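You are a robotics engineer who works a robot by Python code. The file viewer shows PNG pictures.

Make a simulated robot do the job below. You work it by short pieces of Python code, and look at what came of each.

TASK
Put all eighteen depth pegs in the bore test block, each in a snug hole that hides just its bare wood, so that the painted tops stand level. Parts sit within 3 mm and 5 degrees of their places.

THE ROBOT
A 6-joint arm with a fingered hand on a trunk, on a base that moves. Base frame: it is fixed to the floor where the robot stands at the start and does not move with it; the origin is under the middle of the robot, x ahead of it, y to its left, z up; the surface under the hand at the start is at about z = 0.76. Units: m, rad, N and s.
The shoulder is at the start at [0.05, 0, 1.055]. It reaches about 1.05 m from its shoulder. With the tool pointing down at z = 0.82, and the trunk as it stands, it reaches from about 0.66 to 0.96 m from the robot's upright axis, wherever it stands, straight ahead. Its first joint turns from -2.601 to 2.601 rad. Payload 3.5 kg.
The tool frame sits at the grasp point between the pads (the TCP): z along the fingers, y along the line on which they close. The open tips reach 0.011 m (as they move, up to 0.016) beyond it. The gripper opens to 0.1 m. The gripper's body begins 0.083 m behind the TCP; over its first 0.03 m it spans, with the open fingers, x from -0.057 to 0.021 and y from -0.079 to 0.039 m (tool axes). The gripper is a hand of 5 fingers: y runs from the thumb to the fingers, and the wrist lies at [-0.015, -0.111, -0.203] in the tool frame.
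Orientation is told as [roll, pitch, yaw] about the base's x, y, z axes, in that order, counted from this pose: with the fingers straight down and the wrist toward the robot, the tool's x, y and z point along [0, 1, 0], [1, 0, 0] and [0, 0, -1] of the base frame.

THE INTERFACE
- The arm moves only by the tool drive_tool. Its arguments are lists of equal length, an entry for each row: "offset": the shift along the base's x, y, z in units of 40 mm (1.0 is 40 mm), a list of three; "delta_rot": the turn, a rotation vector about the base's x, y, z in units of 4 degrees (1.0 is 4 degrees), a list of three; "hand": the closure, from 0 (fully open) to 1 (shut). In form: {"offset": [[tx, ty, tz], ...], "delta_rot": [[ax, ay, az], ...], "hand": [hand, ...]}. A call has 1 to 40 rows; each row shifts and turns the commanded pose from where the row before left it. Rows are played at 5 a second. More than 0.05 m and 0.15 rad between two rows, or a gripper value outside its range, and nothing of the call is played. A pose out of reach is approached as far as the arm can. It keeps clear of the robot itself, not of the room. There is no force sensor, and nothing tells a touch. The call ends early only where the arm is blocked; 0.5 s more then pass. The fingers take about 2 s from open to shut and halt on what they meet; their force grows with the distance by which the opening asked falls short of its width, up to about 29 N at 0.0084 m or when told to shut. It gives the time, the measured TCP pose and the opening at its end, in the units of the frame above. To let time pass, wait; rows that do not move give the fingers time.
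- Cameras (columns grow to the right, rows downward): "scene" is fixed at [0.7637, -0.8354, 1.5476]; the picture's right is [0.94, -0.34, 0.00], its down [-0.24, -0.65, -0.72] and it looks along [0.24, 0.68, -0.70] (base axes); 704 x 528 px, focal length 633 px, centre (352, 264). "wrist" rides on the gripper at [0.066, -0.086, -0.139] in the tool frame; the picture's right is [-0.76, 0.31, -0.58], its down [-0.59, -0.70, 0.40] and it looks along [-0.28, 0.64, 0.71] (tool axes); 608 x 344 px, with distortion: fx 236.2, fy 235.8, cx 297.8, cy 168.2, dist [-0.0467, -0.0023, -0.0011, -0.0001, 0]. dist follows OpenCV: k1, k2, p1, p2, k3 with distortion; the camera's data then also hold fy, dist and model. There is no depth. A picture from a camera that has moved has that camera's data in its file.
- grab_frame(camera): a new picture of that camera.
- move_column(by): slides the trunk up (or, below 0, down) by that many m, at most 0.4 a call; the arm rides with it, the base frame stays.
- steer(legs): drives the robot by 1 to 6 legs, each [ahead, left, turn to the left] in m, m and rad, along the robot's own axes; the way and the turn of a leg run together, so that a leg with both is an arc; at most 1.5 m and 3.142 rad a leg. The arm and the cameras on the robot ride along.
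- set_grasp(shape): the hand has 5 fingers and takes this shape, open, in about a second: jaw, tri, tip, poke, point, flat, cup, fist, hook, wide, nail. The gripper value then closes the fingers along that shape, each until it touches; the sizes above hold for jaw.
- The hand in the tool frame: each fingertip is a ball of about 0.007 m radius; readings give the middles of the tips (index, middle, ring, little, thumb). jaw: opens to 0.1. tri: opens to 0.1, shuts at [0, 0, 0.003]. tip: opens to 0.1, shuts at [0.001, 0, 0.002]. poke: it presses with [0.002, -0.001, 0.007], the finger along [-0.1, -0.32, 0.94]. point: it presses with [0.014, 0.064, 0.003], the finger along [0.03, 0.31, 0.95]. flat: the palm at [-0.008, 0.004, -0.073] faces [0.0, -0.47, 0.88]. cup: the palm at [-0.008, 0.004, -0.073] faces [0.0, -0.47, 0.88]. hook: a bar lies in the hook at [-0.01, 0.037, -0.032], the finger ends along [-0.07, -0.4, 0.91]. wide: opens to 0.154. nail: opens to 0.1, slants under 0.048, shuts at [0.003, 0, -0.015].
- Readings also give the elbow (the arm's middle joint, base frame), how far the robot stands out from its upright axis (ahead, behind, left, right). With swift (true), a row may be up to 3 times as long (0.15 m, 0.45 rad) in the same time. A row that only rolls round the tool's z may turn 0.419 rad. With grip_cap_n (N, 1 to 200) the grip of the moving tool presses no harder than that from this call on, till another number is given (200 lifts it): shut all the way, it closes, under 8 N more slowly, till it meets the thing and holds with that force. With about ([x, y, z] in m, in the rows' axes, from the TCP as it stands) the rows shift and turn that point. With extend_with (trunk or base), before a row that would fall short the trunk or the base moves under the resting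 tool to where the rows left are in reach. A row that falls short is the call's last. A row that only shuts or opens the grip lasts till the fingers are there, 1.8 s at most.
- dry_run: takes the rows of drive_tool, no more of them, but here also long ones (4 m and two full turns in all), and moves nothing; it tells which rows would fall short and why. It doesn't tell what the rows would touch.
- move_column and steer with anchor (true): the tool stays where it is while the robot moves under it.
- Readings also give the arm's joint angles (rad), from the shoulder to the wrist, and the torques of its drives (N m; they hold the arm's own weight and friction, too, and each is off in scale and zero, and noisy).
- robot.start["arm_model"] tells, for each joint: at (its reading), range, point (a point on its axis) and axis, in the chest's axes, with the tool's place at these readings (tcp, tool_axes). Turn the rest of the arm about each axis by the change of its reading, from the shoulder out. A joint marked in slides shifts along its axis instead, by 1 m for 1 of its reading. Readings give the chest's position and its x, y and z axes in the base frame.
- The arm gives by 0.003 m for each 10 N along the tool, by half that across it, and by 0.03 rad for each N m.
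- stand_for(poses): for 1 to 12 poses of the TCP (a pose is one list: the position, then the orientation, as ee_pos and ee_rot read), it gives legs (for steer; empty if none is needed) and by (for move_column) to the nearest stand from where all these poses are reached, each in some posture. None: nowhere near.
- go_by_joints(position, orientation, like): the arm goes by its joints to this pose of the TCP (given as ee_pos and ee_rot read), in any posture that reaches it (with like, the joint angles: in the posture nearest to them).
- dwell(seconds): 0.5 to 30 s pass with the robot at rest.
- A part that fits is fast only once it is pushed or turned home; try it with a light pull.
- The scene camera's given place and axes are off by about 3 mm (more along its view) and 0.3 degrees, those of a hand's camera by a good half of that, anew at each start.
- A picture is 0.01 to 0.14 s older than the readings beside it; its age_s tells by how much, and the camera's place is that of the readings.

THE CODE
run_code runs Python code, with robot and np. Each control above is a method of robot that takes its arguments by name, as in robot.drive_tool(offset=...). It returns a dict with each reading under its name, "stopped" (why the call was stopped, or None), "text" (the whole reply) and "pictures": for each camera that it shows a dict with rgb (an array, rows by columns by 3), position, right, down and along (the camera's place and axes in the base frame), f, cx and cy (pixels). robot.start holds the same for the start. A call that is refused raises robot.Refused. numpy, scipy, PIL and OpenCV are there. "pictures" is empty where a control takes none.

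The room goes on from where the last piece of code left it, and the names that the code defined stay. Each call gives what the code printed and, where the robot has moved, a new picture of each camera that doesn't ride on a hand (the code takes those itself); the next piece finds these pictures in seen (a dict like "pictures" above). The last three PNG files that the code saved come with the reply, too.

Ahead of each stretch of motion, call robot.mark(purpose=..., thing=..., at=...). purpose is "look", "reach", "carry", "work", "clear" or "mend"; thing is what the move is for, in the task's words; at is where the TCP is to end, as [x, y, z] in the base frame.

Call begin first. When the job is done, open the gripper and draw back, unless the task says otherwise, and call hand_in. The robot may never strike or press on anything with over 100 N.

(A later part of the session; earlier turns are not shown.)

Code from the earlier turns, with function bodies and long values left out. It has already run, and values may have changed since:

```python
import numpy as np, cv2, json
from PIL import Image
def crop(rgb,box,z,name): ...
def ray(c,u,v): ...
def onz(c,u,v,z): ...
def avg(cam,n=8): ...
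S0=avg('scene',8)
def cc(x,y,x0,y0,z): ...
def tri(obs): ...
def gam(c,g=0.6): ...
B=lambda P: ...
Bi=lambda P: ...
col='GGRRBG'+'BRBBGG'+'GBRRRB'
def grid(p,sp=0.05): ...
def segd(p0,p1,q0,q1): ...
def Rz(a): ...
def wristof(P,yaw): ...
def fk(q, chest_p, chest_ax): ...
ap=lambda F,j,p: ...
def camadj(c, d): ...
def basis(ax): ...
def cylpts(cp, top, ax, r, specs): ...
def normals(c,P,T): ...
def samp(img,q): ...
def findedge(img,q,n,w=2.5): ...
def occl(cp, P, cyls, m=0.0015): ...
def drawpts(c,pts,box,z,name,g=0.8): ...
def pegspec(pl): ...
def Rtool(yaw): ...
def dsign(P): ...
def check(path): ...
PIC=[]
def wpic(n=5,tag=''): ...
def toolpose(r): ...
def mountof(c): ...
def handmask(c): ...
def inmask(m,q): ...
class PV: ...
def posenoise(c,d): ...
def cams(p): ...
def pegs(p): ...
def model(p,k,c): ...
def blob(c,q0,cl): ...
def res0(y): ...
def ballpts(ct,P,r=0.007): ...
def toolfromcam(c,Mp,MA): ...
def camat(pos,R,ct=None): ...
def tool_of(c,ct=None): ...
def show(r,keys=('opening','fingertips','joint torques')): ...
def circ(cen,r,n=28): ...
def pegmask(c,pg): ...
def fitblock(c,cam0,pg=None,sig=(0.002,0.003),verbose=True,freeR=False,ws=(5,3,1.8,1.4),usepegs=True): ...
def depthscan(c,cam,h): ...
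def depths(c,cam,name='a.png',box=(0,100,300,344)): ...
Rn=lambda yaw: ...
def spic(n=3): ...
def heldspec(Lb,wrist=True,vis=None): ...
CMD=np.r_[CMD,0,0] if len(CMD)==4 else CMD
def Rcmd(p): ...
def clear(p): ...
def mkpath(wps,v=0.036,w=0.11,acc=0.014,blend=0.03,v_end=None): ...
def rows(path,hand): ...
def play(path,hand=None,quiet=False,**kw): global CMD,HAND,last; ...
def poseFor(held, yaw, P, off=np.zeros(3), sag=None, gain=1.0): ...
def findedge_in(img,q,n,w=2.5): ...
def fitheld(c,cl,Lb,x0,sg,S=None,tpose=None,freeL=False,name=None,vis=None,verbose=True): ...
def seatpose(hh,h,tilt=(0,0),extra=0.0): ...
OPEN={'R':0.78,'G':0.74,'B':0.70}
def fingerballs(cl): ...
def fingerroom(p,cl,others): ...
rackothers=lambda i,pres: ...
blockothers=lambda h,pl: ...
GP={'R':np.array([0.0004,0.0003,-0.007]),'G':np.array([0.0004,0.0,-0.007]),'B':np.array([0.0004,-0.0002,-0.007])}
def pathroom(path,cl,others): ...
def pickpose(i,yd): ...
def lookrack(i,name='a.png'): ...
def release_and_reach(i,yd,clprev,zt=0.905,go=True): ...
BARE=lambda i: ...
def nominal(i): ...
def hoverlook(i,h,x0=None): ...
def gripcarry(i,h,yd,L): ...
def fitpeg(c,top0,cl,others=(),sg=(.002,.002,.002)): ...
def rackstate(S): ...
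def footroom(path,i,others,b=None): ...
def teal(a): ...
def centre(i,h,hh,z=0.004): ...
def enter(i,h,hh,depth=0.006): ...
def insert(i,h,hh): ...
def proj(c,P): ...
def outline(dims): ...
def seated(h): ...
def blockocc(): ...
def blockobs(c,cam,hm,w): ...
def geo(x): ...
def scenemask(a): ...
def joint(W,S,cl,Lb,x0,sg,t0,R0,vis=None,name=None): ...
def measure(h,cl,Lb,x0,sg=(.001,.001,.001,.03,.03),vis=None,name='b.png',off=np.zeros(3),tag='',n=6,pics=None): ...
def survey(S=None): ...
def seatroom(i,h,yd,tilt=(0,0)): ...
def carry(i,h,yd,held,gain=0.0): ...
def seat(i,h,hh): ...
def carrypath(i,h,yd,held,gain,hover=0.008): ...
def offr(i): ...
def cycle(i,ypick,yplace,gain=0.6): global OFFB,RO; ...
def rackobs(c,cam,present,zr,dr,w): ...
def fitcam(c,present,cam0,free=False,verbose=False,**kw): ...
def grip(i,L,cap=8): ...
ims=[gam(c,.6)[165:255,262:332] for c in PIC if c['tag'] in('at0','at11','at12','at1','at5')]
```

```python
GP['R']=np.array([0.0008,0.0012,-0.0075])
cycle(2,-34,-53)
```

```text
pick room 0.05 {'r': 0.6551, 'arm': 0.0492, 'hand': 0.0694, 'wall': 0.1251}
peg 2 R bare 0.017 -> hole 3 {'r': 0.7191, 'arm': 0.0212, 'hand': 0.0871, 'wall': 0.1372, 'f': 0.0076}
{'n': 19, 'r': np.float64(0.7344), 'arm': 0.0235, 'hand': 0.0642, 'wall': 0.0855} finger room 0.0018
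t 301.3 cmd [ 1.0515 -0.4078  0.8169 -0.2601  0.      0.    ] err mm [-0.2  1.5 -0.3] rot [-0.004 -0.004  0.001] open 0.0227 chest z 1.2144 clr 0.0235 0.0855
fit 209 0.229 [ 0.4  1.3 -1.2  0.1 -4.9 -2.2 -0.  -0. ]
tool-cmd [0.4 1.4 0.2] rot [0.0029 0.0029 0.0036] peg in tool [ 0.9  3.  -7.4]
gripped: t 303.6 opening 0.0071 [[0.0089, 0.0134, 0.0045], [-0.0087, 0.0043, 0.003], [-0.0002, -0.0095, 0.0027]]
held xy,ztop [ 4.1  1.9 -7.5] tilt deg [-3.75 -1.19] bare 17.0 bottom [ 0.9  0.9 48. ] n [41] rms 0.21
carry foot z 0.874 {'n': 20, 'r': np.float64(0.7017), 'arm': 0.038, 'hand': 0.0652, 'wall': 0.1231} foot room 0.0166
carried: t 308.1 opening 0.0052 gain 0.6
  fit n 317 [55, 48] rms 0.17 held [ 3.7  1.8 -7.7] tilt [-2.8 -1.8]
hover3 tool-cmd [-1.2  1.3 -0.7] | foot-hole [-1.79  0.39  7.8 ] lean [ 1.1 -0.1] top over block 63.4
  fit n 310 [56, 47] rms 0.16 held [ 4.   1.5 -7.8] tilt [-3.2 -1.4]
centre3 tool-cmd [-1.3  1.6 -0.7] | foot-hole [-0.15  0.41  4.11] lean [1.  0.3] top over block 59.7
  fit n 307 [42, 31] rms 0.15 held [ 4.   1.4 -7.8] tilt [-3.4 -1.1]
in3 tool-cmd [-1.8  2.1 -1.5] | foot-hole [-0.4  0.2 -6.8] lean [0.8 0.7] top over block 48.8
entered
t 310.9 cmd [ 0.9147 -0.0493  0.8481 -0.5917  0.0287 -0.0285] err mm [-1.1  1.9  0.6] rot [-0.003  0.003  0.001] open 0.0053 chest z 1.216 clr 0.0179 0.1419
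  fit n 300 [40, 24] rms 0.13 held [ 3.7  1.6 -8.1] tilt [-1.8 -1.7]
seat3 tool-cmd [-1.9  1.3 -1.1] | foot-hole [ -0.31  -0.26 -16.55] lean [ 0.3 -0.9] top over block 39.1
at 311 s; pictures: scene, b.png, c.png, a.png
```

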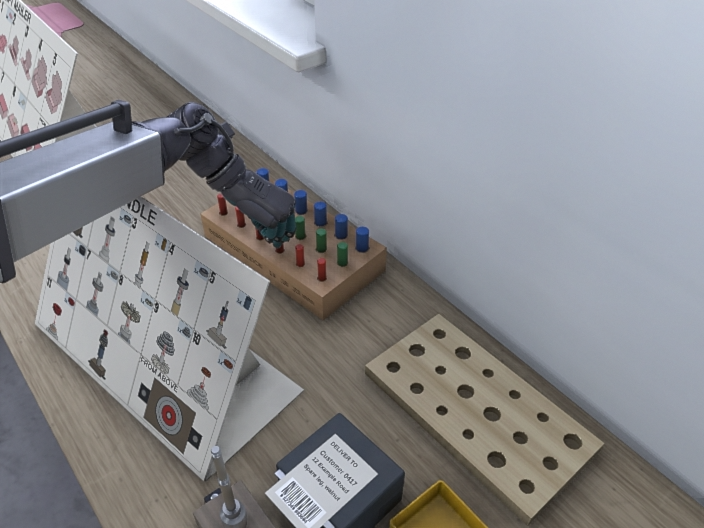

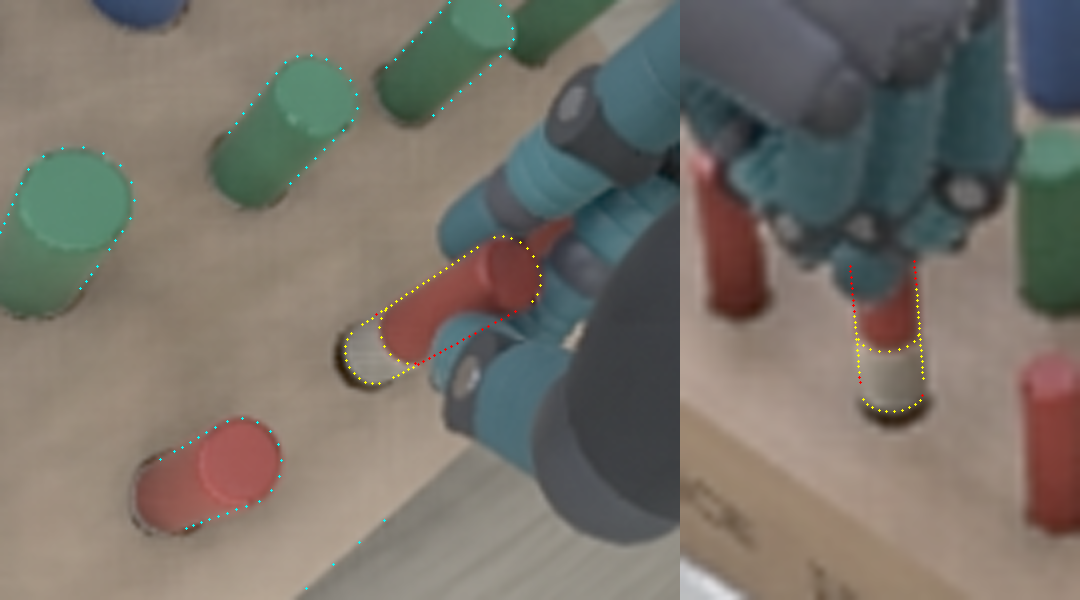

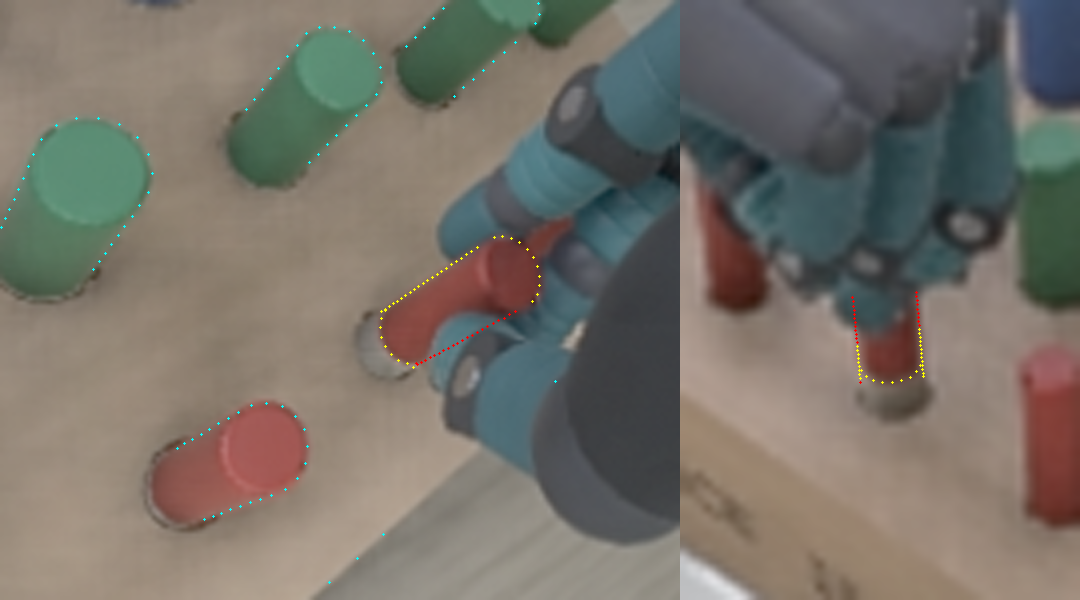

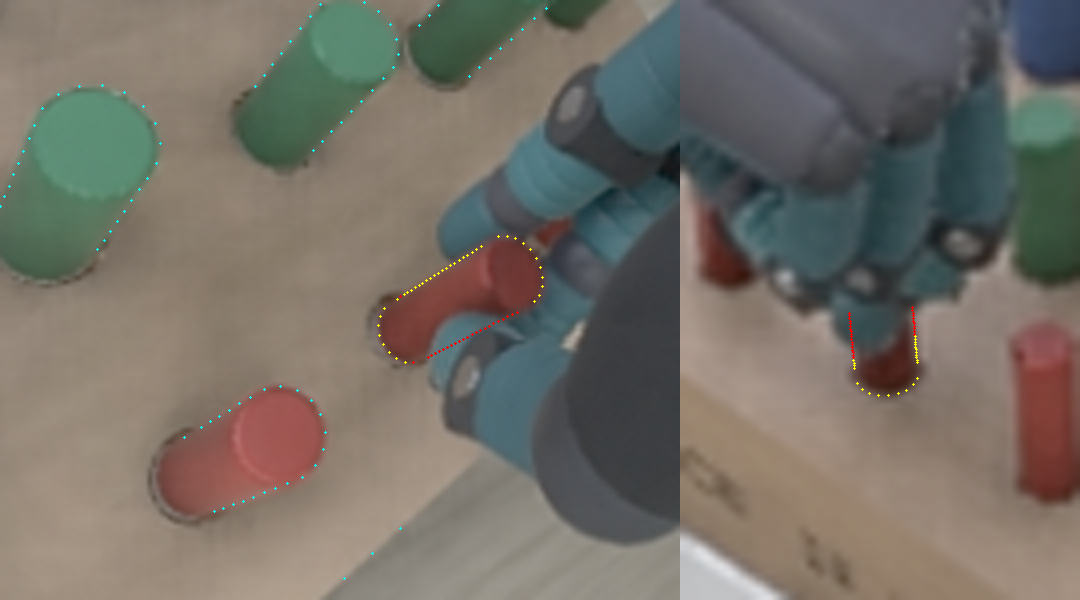

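```python
up=CMD.copy();up[2]=0.93;up[4:6]=0
g=np.r_[Bi([0.82,-0.33,1.08]),CMD[3],0,0]
path=mkpath([up,g],acc=0.012,blend=0.04);print(check(path))
robot.mark(purpose='clear',thing='red depth peg',at=[float(x) for x in g[:3]])
play(np.array([CMD]),OPEN['R'],quiet=True)
hand=np.clip(OPEN['R']*(1-(path[:,2]-0.90)/0.15),0,OPEN['R'])
path=np.vstack([path,path[-1:]]);hand=np.r_[hand,0.0]
r=play(path,hand);show(r)
SF=spic(8);sv=survey(SF)
for row in range(3): print('RGB'[row],[np.round(sv[row*6+k]*1000,1).tolist() for k in range(6)])
crop(gam(SF,.85),(190,150,400,325),5,'a.png')
WF=wpic(6,'final');crop(gam(WF,.75),(0,0,608,344),2,'b.png')
d=np.abs(SF['rgbf']/SF['rgbf'][440:500,640:700].mean()-S0['rgbf']/S0['rgbf'][440:500,640:700].mean()).mean(2)
Image.fromarray(np.clip(d*700,0,255).astype(np.uint8)).resize((1408,1056)).save('c.png')
```

```text
{'n': 10, 'r': np.float64(0.7072), 'arm': 0.0179, 'hand': 0.0756, 'wall': 0.1411}
t 315.9 cmd [ 0.8828 -0.0435  1.08   -0.5917  0.      0.    ] err mm [-0.2  0.3 -1.3] rot [-0.001 -0.003 -0.   ] open 0.0992 chest z 1.2159 clr 0.0179 0.1411
opening 0.0992
fingertips [[0.0088, 0.0548, -0.0002], [-0.0088, 0.0567, 0.0043], [-0.0234, -0.0172, -0.041], [-0.0333, -0.0158, -0.0495], [0.0002, -0.0584, 0.0031]]
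joint torques [-0.19, 13.13, -0.49, 1.62, -0.81, 0.15, 0.05]
R [[0.7, -0.1, 0.4], [0.3, -0.1, 0.6], [0.3, -0.1, 0.5], [-0.1, -0.0, 0.1], [0.4, -0.2, 0.3], [0.6, -0.3, 0.6]]
G [[0.4, -0.1, 0.7], [0.5, -0.1, 0.6], [-0.1, -0.0, 0.4], [-0.3, 0.0, -0.3], [0.8, -0.3, 0.4], [0.0, -0.1, 0.2]]
B [[-0.0, 0.0, 0.4], [0.6, -0.1, 0.4], [0.7, -0.2, 0.5], [0.2, -0.1, 0.6], [0.6, -0.3, 0.3], [-0.1, -0.1, 0.4]]
at 316 s; pictures: scene, a.png, b.png, c.png
```

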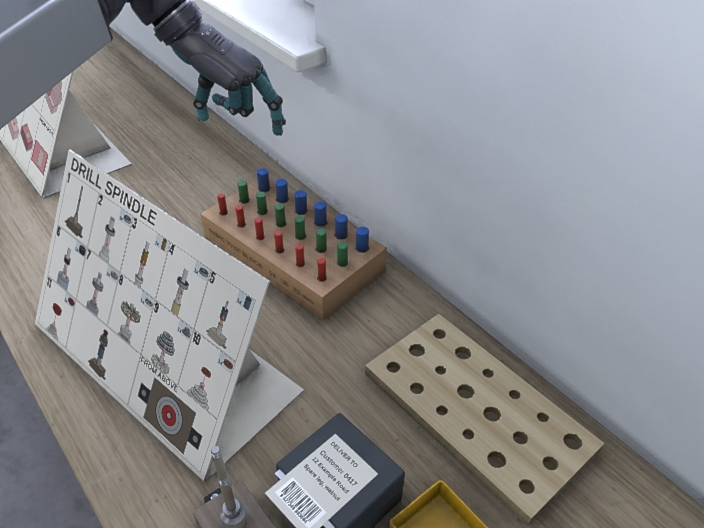

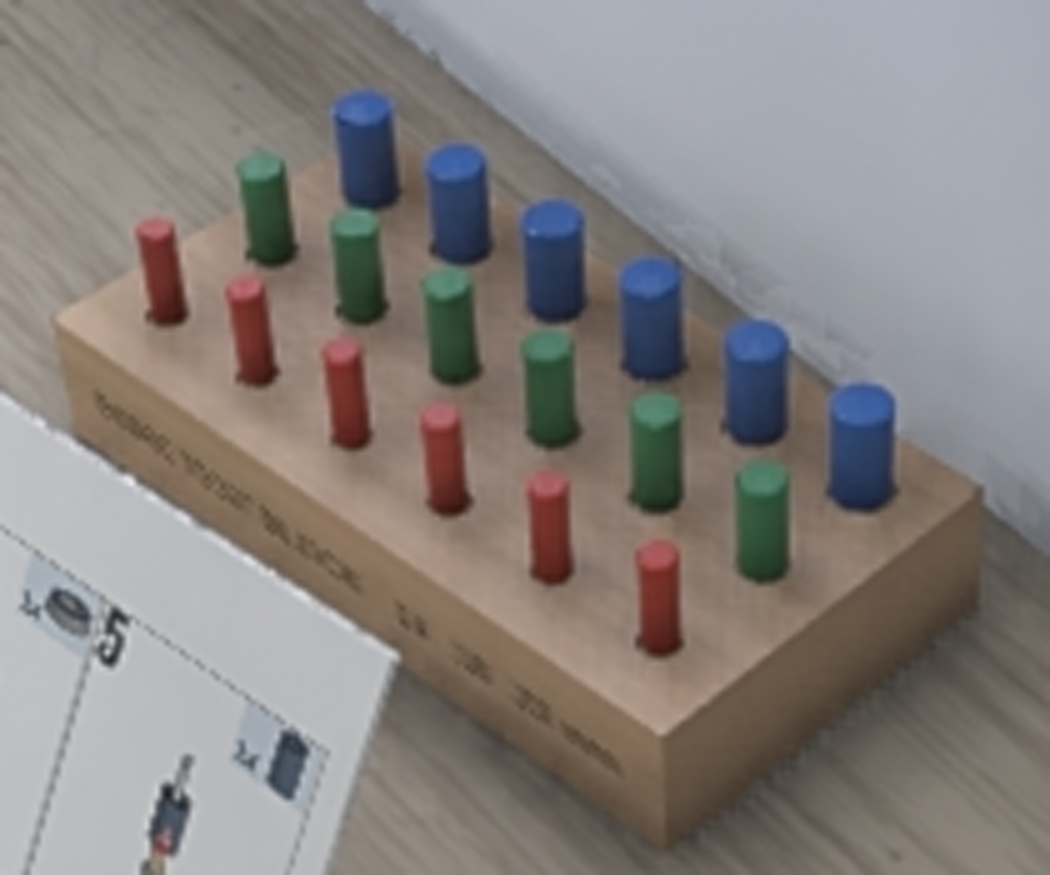

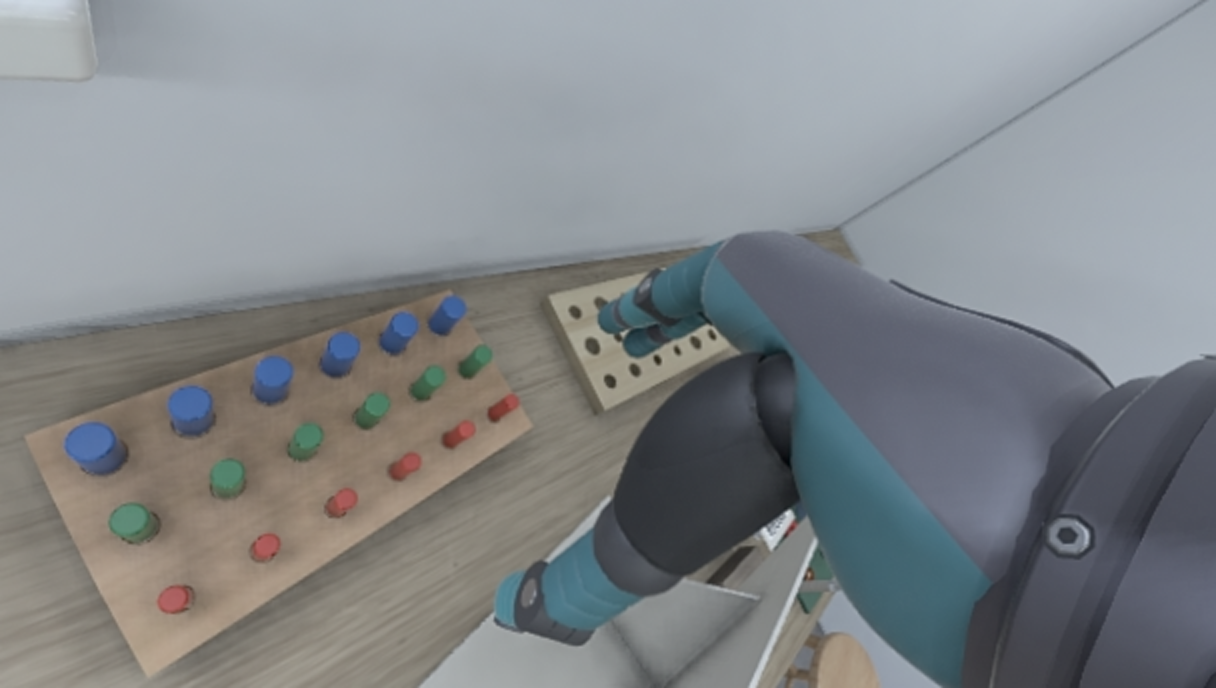

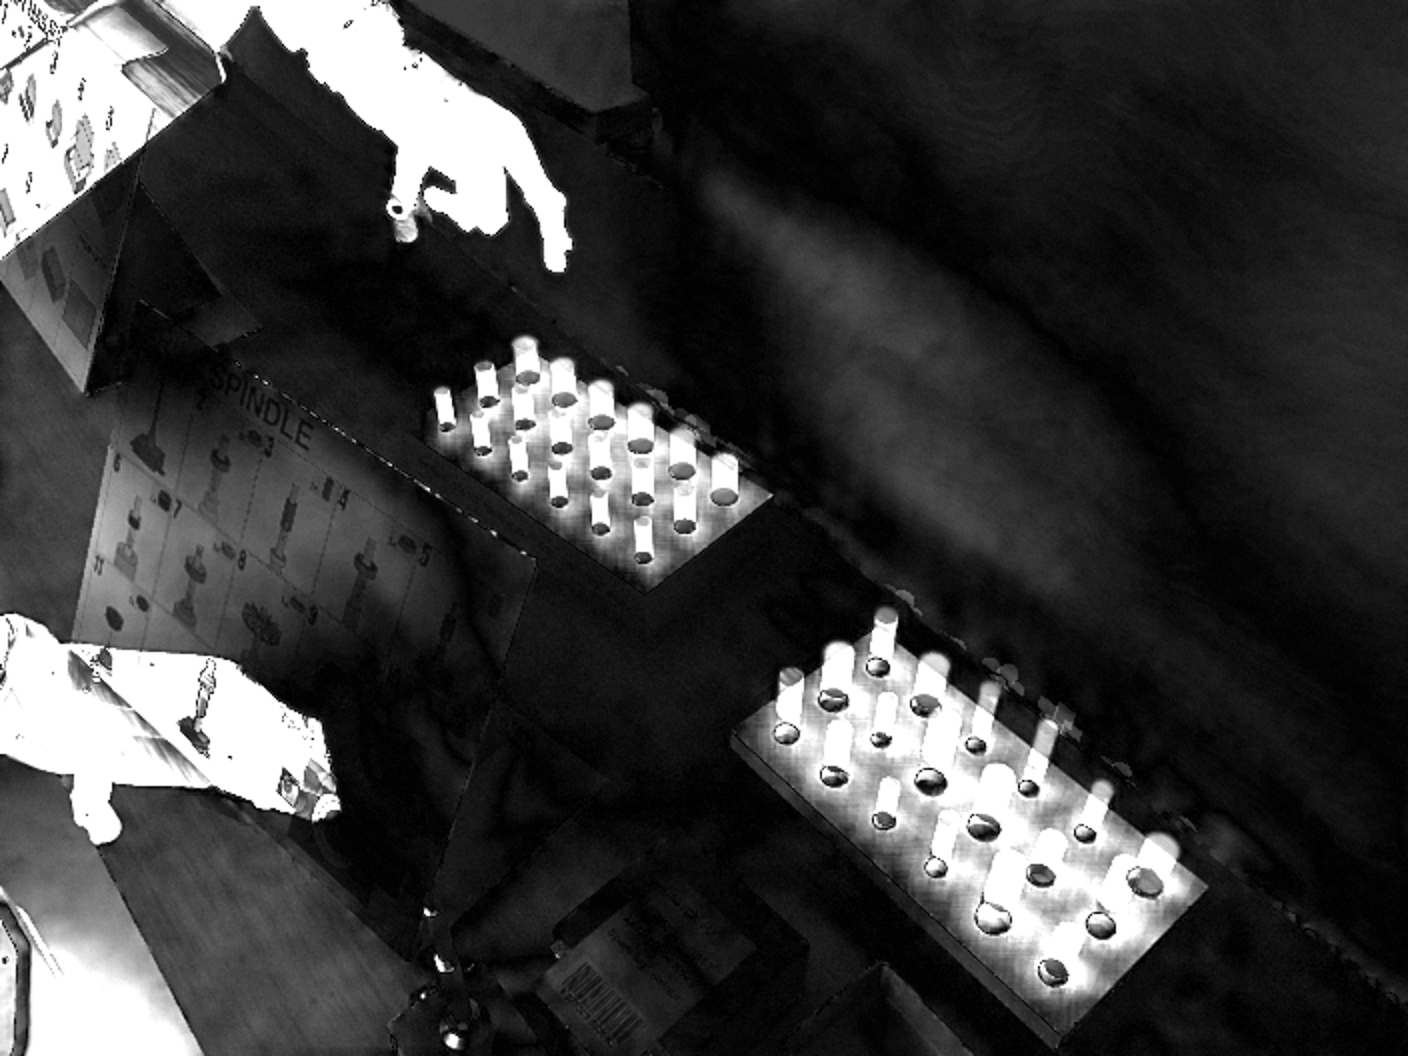

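Request:
hand_in()

```text
Handed in.
```

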